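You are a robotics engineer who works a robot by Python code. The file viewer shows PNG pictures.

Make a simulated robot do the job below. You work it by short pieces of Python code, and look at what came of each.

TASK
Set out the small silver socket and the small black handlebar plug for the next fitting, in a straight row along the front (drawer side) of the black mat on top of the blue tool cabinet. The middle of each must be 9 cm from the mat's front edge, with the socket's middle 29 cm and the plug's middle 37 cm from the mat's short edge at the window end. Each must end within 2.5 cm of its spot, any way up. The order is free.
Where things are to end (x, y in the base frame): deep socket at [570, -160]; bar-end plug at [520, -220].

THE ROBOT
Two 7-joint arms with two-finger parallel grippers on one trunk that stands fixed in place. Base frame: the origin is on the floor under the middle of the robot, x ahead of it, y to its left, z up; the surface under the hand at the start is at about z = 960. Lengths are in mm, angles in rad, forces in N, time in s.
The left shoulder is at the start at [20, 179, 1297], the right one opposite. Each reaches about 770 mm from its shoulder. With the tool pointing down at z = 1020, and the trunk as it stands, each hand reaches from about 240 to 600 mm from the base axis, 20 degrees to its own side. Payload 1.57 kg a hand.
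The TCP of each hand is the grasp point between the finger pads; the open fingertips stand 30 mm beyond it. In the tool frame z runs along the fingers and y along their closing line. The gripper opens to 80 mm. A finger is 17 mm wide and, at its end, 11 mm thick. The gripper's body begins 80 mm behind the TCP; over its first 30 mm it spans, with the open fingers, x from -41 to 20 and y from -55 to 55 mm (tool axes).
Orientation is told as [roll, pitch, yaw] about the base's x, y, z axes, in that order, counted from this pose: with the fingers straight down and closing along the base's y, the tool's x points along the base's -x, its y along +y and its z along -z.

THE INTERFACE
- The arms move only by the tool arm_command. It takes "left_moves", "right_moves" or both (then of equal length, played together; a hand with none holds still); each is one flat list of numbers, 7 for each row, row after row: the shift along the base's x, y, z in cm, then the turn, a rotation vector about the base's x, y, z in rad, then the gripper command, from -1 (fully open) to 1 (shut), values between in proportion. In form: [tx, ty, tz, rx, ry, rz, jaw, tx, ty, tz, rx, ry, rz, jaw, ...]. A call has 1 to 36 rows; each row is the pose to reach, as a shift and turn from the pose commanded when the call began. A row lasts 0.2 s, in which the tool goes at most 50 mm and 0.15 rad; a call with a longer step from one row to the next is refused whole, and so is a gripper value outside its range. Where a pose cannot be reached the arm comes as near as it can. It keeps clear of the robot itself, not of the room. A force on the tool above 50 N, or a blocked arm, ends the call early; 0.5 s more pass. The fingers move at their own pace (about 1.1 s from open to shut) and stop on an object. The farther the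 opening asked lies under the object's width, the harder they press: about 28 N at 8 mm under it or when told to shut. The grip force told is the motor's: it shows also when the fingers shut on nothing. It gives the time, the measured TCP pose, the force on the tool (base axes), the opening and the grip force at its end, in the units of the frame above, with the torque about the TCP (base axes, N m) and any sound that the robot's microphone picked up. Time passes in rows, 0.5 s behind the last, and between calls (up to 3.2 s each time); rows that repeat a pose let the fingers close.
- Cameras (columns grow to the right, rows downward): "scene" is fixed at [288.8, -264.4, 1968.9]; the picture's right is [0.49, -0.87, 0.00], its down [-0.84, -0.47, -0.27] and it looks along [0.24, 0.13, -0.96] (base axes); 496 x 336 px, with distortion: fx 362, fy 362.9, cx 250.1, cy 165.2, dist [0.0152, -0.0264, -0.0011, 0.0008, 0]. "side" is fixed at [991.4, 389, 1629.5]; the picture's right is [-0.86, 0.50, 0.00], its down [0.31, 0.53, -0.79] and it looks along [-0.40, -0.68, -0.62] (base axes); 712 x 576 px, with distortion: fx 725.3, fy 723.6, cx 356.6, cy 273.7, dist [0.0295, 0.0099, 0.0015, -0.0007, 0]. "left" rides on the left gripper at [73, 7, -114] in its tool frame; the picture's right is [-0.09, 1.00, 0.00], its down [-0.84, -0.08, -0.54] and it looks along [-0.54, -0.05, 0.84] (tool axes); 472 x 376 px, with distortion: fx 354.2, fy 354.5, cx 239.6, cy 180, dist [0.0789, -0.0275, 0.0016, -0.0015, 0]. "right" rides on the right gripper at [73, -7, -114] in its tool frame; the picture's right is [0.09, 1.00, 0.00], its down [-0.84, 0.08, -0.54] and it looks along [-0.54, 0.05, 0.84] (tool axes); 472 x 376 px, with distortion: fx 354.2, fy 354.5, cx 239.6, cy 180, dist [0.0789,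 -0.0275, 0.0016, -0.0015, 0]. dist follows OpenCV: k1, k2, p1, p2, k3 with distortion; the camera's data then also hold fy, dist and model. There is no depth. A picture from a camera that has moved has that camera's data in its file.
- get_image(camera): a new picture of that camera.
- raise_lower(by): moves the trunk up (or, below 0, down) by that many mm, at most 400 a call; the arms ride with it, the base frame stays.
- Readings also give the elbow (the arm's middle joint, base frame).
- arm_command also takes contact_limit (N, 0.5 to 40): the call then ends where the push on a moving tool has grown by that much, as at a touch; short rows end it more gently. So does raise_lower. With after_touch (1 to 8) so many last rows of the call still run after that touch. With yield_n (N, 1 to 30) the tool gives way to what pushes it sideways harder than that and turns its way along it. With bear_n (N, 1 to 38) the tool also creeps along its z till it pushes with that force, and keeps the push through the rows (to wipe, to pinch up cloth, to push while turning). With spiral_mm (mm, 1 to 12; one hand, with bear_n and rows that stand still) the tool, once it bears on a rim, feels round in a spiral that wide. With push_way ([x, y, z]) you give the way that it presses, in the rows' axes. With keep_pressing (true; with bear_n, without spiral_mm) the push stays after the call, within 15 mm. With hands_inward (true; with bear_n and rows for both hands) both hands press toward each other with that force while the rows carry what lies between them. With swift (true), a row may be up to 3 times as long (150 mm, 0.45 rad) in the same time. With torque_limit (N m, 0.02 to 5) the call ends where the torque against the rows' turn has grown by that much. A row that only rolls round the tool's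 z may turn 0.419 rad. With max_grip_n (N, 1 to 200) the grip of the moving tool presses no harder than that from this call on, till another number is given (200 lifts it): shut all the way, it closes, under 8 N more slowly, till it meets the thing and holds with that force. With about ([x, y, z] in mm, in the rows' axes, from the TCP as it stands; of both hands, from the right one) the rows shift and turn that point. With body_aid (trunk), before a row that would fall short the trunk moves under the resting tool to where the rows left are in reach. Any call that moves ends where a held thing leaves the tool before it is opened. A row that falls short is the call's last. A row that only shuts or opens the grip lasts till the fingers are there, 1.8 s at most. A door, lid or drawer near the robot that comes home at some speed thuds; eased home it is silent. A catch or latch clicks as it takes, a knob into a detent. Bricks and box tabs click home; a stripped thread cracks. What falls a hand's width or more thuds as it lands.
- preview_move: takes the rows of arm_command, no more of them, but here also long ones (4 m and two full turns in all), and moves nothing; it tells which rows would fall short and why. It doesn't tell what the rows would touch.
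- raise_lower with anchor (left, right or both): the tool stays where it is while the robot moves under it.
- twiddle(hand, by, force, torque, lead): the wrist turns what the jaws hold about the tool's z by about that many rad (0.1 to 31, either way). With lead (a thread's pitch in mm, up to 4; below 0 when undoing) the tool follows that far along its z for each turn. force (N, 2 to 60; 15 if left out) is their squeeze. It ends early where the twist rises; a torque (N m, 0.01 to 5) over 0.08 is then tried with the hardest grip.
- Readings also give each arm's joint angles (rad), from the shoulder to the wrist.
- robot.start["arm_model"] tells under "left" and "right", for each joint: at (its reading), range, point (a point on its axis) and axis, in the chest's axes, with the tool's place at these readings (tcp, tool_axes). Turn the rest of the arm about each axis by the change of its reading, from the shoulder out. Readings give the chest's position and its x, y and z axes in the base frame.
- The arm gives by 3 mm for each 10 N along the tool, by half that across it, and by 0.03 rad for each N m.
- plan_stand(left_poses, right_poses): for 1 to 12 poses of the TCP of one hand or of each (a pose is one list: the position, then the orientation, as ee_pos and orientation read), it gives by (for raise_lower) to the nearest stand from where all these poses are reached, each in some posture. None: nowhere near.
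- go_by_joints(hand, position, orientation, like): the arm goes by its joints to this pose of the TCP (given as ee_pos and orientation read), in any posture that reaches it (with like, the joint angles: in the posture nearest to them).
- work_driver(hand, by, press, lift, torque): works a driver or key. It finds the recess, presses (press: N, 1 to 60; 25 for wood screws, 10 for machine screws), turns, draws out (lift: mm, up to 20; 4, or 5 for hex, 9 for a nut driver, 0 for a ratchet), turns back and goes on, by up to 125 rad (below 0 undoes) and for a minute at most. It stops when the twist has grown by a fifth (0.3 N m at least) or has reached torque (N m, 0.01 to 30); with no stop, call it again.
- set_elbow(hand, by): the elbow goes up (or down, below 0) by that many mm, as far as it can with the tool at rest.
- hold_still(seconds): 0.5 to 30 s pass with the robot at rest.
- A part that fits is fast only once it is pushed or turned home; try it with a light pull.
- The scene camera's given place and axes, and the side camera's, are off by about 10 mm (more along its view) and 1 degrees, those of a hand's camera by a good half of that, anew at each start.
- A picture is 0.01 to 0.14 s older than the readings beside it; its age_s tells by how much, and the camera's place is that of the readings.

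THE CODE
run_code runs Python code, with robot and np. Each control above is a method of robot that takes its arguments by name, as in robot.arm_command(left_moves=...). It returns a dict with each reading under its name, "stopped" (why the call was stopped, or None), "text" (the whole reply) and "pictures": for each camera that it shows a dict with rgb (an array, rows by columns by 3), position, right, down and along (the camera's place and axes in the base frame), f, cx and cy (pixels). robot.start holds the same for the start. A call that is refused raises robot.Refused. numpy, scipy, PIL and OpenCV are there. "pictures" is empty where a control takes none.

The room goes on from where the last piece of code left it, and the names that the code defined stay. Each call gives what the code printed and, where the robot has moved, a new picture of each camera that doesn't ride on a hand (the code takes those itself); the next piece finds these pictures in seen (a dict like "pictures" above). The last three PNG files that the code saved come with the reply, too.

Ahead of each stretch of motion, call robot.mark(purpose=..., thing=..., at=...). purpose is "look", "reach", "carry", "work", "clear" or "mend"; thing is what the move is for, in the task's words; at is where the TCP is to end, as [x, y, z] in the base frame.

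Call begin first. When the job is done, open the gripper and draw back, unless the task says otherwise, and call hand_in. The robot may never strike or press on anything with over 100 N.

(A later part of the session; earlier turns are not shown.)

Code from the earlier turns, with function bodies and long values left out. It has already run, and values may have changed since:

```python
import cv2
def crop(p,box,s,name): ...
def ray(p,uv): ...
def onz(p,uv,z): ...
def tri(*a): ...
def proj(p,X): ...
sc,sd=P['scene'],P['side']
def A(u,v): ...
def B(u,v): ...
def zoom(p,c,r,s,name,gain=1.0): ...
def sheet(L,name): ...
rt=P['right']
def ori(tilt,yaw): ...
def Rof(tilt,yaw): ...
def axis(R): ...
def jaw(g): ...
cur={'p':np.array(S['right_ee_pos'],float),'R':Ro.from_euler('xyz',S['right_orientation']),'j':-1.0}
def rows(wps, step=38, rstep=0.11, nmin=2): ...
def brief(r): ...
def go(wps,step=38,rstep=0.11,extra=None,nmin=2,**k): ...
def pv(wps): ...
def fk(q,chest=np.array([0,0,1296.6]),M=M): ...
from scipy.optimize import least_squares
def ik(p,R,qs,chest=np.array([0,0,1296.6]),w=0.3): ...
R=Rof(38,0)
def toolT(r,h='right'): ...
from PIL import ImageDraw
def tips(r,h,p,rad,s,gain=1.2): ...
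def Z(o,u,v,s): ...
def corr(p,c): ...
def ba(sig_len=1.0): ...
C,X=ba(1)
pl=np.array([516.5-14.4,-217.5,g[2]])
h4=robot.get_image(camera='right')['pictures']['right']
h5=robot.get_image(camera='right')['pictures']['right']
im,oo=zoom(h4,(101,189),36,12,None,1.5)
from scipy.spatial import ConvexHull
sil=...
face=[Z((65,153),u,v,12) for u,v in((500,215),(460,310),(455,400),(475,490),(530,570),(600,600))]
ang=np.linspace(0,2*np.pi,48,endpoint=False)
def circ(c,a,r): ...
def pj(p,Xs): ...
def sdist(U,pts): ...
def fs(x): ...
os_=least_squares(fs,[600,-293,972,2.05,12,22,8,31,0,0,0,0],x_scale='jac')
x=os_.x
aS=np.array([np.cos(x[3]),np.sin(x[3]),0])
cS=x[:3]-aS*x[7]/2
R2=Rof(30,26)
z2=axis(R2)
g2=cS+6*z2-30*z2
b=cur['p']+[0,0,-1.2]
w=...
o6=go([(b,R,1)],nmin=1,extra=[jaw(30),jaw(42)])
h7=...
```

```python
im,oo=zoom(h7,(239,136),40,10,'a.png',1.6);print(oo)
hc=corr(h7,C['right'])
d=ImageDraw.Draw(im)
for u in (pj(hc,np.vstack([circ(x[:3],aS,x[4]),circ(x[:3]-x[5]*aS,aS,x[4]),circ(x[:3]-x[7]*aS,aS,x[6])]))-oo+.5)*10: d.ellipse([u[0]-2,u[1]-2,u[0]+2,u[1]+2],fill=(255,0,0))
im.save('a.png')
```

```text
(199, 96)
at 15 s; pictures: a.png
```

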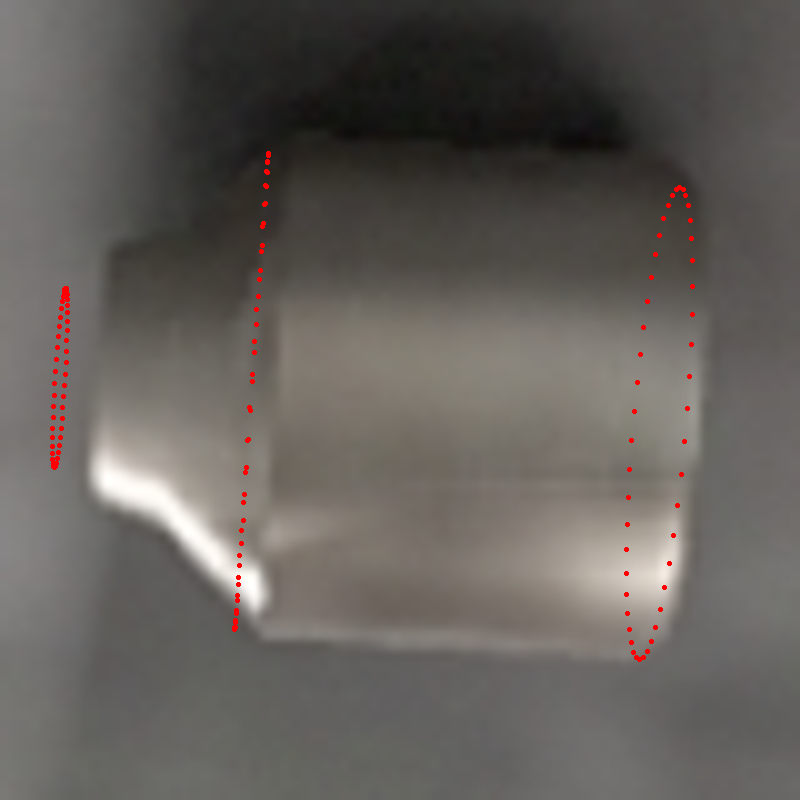

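```python
R2=Rof(30,27.5);z2=axis(R2);cS2=cS+1.2*aS+[-0.5,-0.3,0];g2=cS2+5.5*z2-30*z2;print(g2)
o8=go([(g2,R2,jaw(46))],nmin=3,extra=[1,1],max_grip_n=18)
h8=robot.get_image(camera='right')['pictures']['right'];crop(h8,(0,0,472,376),2,'a.png')
```

```text
[ 597.29 -310.14  991.93]
{'stopped': None, 't': 17.2, 'right_ee_pos': [597.5, -309.5, 991.5], 'right_orientation': [-0.002, -0.524, 0.482], 'right_contact_force': [-0.1, 0.1, 0.3], 'right_finger_gap': 28.3, 'right_grip_force': 16.4, 'right_elbow': [235.2, -353.5, 1212.3], 'right_joint angles': [1.126, 0.733, -1.112, 0.878, 1.456, -0.998, -0.475], 'chest position': [-0.3, -0.4, 1298.5]}
   right joints allow a turn about the tool's z of: [3.491, -2.443]
at 17 s; pictures: scene, side, a.png
```

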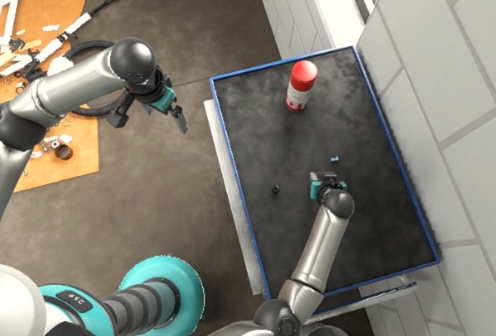

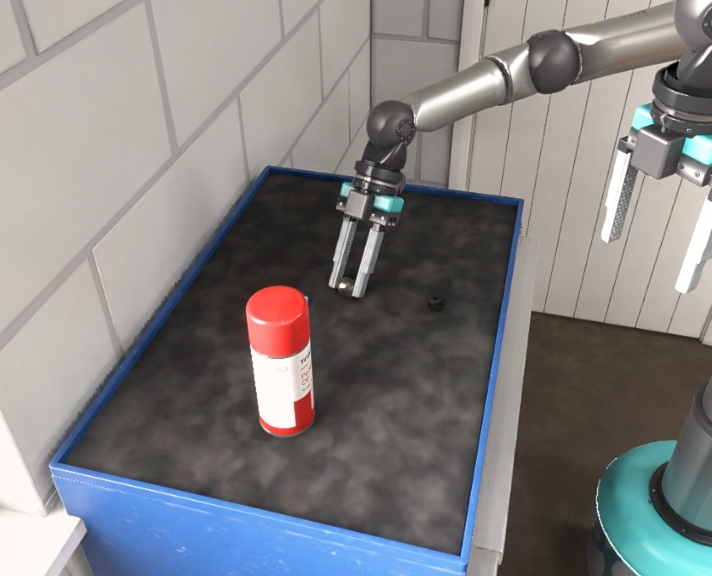

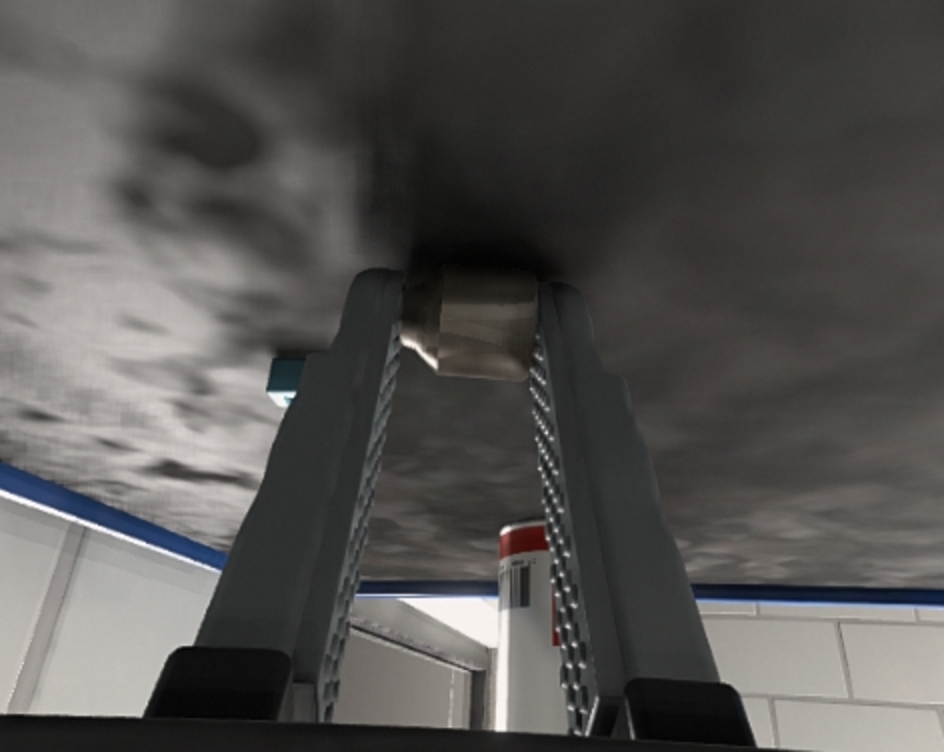

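```python
ps=np.array([571,-160,0.])-24.5*z2;ps[2]=g2[2];print(ps)
w=[(g2+[-1,3,22],R2,1),(g2+[-8,35,38],R2,1),(ps+[7,-30,36],R2,1),(ps+[0,-2,18],R2,1),(ps+[0,0,6],R2,1)]
pv(w)
robot.mark(purpose='carry',thing='small silver socket',at=[float(v) for v in ps])
o9=go(w,step=26)
h9=robot.get_image(camera='right')['pictures']['right'];crop(h9,(0,0,472,376),2,'a.png')
sheet([zoom(h8,(236,160),45,7,None,1.8)[0],zoom(h9,(236,160),45,7,None,1.8)[0]],'b.png')
```

```text
[ 560.13 -165.66  991.93]
7 every row is in reach
{'stopped': None, 't': 19.7, 'right_ee_pos': [559.9, -165.5, 997.9], 'right_orientation': [-0.004, -0.524, 0.482], 'right_contact_force': [0.5, -0.5, -0.2], 'right_finger_gap': 28.3, 'right_grip_force': 16.5, 'right_elbow': [237.5, -353.0, 1204.0], 'right_joint angles': [1.14, 0.731, -1.288, 1.415, 1.159, -0.993, 0.197], 'chest position': [-0.2, -0.8, 1295.4]}
   right joints allow a turn about the tool's z of: [3.84, -3.316]
at 20 s; pictures: scene, side, a.png, b.png
```

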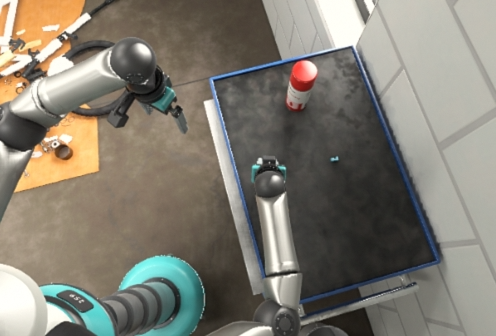

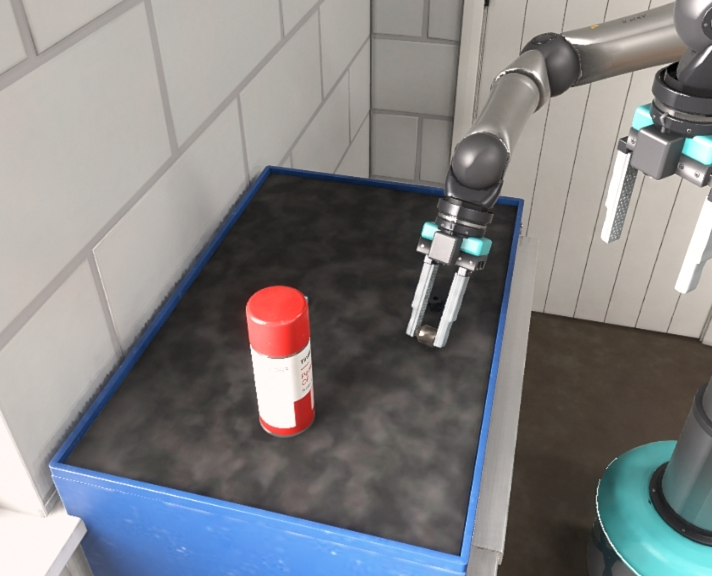

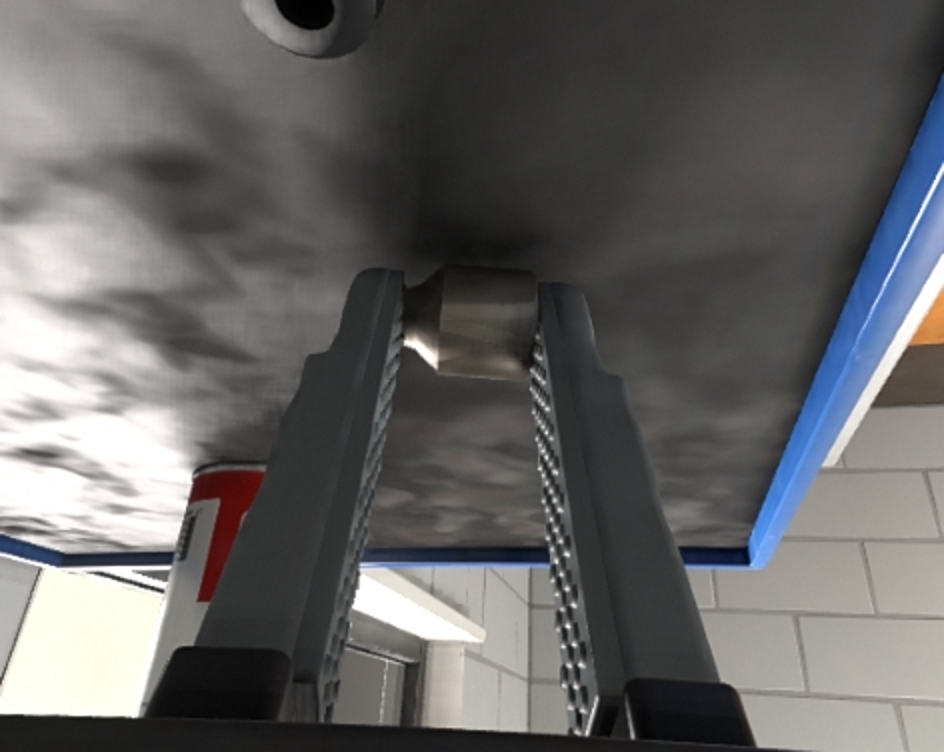

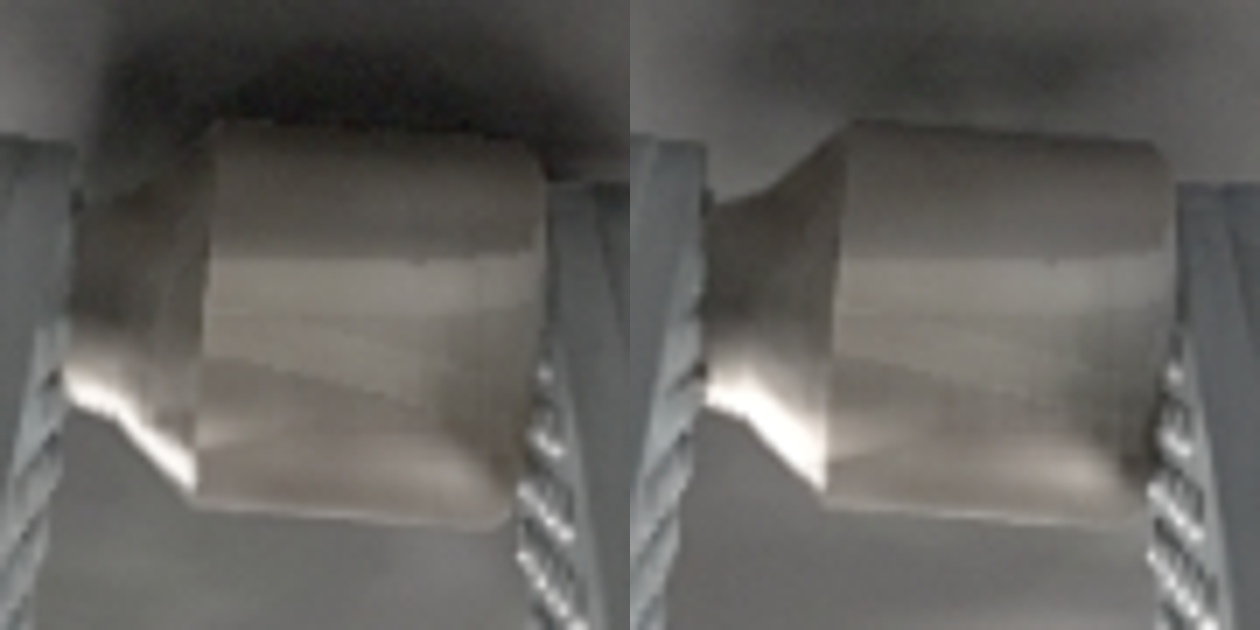

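```python
o10=go([(ps+[0,0,-1.0],R2,1)],nmin=3,contact_limit=2.5)
if o10['right_ee_pos'][2]<992.8:
    robot.mark(purpose='clear',thing='small silver socket',at=[float(v) for v in cur['p']])
    cur['j']=jaw(32)
    o11=go([(cur['p'].copy(),cur['R'],jaw(32))],nmin=1,extra=[jaw(40),jaw(50)])
h11=robot.get_image(camera='right')['pictures']['right'];crop(h11,(0,0,472,376),2,'a.png')
```

```text
{'stopped': None, 't': 20.5, 'right_ee_pos': [561.3, -164.6, 992.6], 'right_orientation': [-0.002, -0.524, 0.482], 'right_contact_force': [-0.1, 0.0, 1.2], 'right_finger_gap': 28.3, 'right_grip_force': 16.3, 'right_elbow': [238.4, -350.6, 1200.9], 'right_joint angles': [1.131, 0.723, -1.288, 1.398, 1.155, -0.981, 0.19], 'chest position': [-0.3, -0.7, 1295.4]}
   right joints allow a turn about the tool's z of: [3.84, -3.316]
{'stopped': None, 't': 21.6, 'right_ee_pos': [561.1, -165.8, 991.4], 'right_orientation': [-0.002, -0.524, 0.482], 'right_contact_force': [1.3, 0.6, -0.5], 'right_finger_gap': 49.6, 'right_grip_force': 0.2, 'right_elbow': [238.4, -350.6, 1200.9], 'right_joint angles': [1.127, 0.724, -1.29, 1.398, 1.155, -0.977, 0.19], 'chest position': [-0.2, -0.7, 1295.4]}
   right joints allow a turn about the tool's z of: [3.84, -3.316]
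at 22 s; pictures: scene, side, a.png
```

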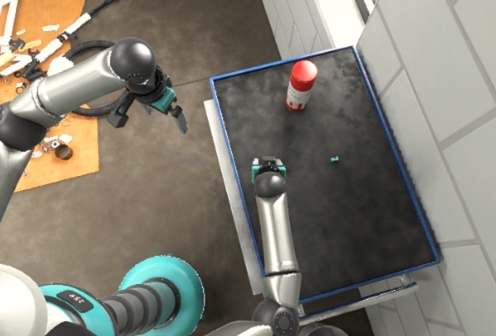

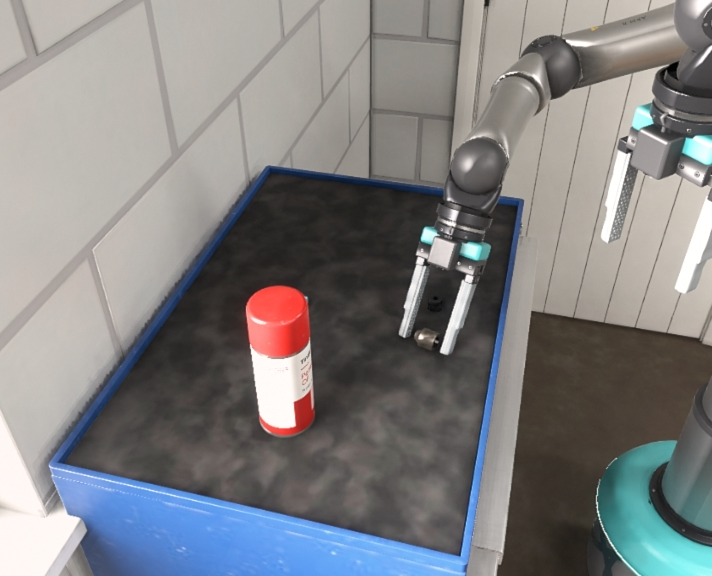

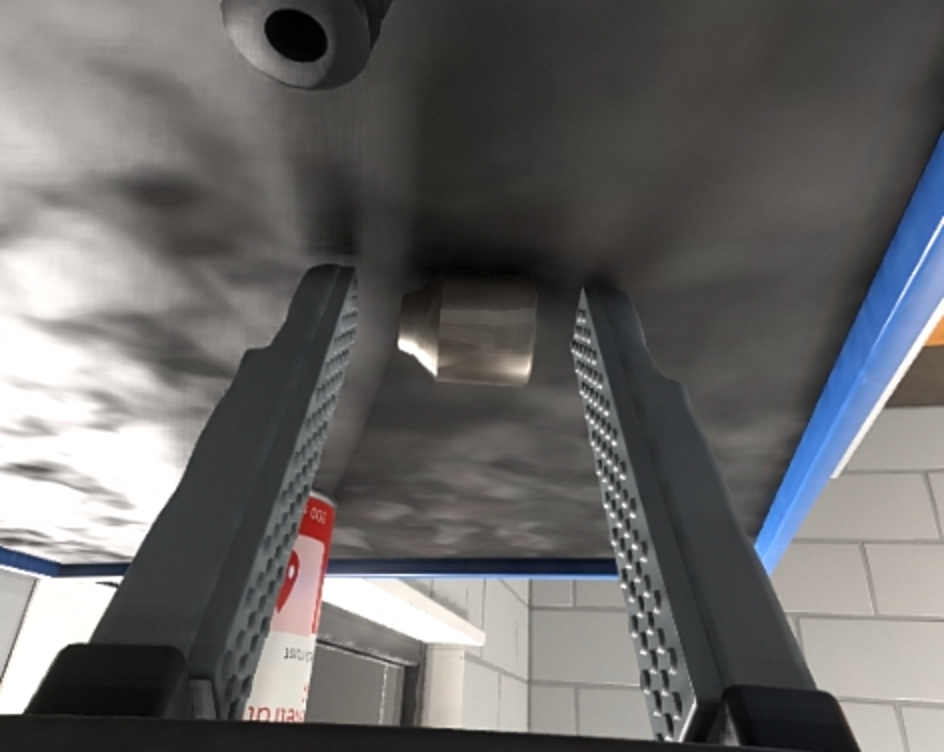

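```python
b=cur['p'].copy();end=np.array([510,-265,1140.])
w=[(b-35*z2+[5,3,0],R2,jaw(54)),(b+[-25,-25,85],R2,-1),(end,Rof(28,15),-1)]
pv(w)
robot.mark(purpose='clear',thing='small silver socket',at=[float(v) for v in end])
o12=go(w,step=32)
a_=robot.get_image(camera='scene')['pictures']['scene'];b_=robot.get_image(camera='side')['pictures']['side']
L=[]
for p,c,r_,s_ in ((a_,'scene',30,12),(b_,'side',45,8)):
    pc=corr(p,C[c]);im,oo=zoom(p,proj(pc,[543,-188,970]),r_,s_,None,1.5);d=ImageDraw.Draw(im);print(oo)
    for Xp in ([570,-160,970.7],[520,-220,976]):
        u=(proj(pc,Xp)-oo+.5)*s_;d.ellipse([u[0]-3,u[1]-3,u[0]+3,u[1]+3],fill=(255,0,0))
    L.append(im)
sheet(L,'a.png')
```

```text
7 every row is in reach
{'stopped': None, 't': 23.8, 'right_ee_pos': [508.9, -265.5, 1138.1], 'right_orientation': [0.001, -0.491, 0.258], 'right_contact_force': [-0.1, -0.1, 0.4], 'right_finger_gap': 80.1, 'right_grip_force': 0.0, 'right_elbow': [182.4, -422.5, 1269.1], 'right_joint angles': [1.346, 1.061, -1.171, 1.714, 1.316, -1.326, 0.367], 'chest position': [-0.5, 0.6, 1295.0]}
   right joints allow a turn about the tool's z of: [2.618, -3.316]
(241, 145)
(386, 275)
at 24 s; pictures: scene, side, a.png
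```

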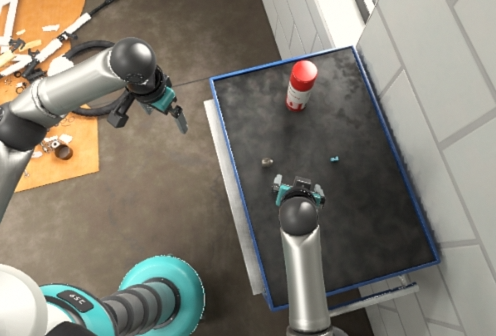

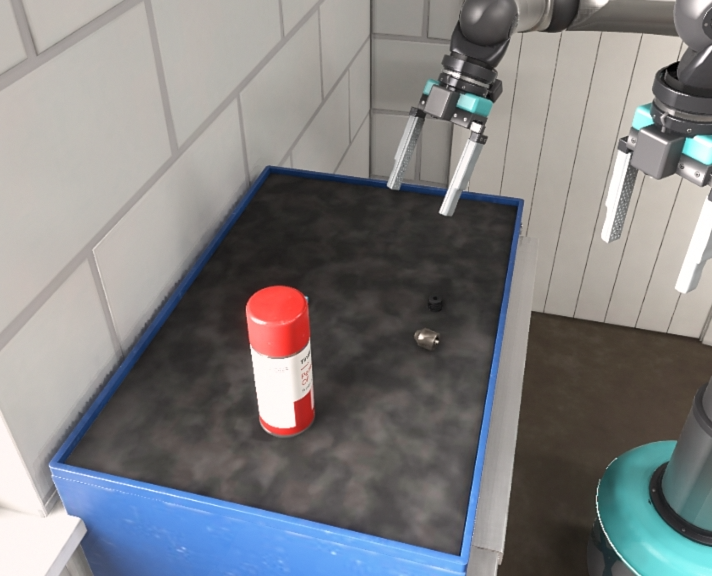

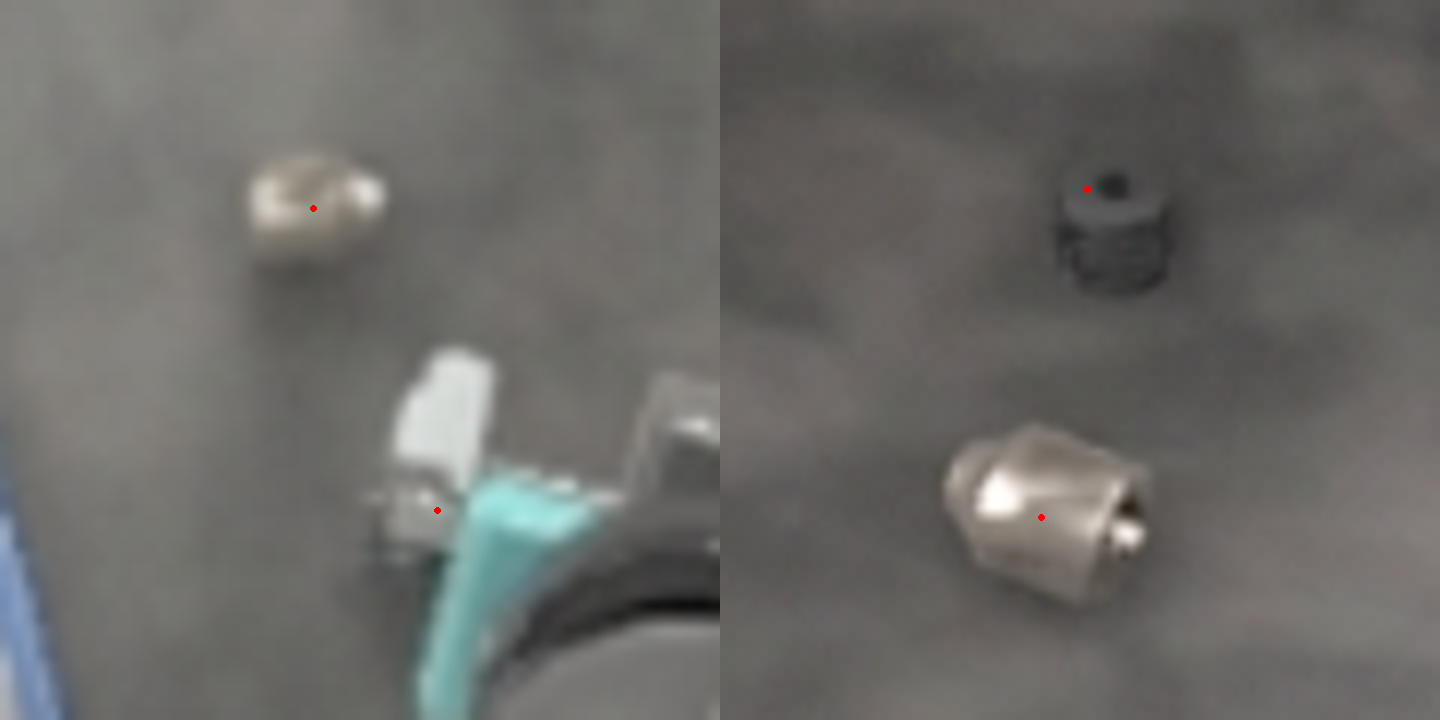

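```python
pS=tri((corr(a_,C['scene']),Z((241,145),314,208,12)),(corr(b_,C['side']),Z((386,275),330,515,8)))[0]
pP=onz(corr(b_,C['side']),Z((386,275),393,186,8),976)
dd=X['FE']-X['FW'];dd[2]=0;dd/=np.linalg.norm(dd);nn=np.array([-dd[1],dd[0],0])
for n,p in (('socket',pS),('plug',pP)): print(n,p,'from window end',round((p-X['FW'])@dd,1),'from front',round((p-X['FW'])@nn,1))
```

```text
socket [ 569.4 -159.6  971.6] from window end 291.1 from front 88.3
plug [ 515.62 -218.56  976.  ] from window end 370.9 from front 91.9
at 24 s; pictures: none, as the robot has not moved
```

Request:
hand_in()

```text
Handed in.
```

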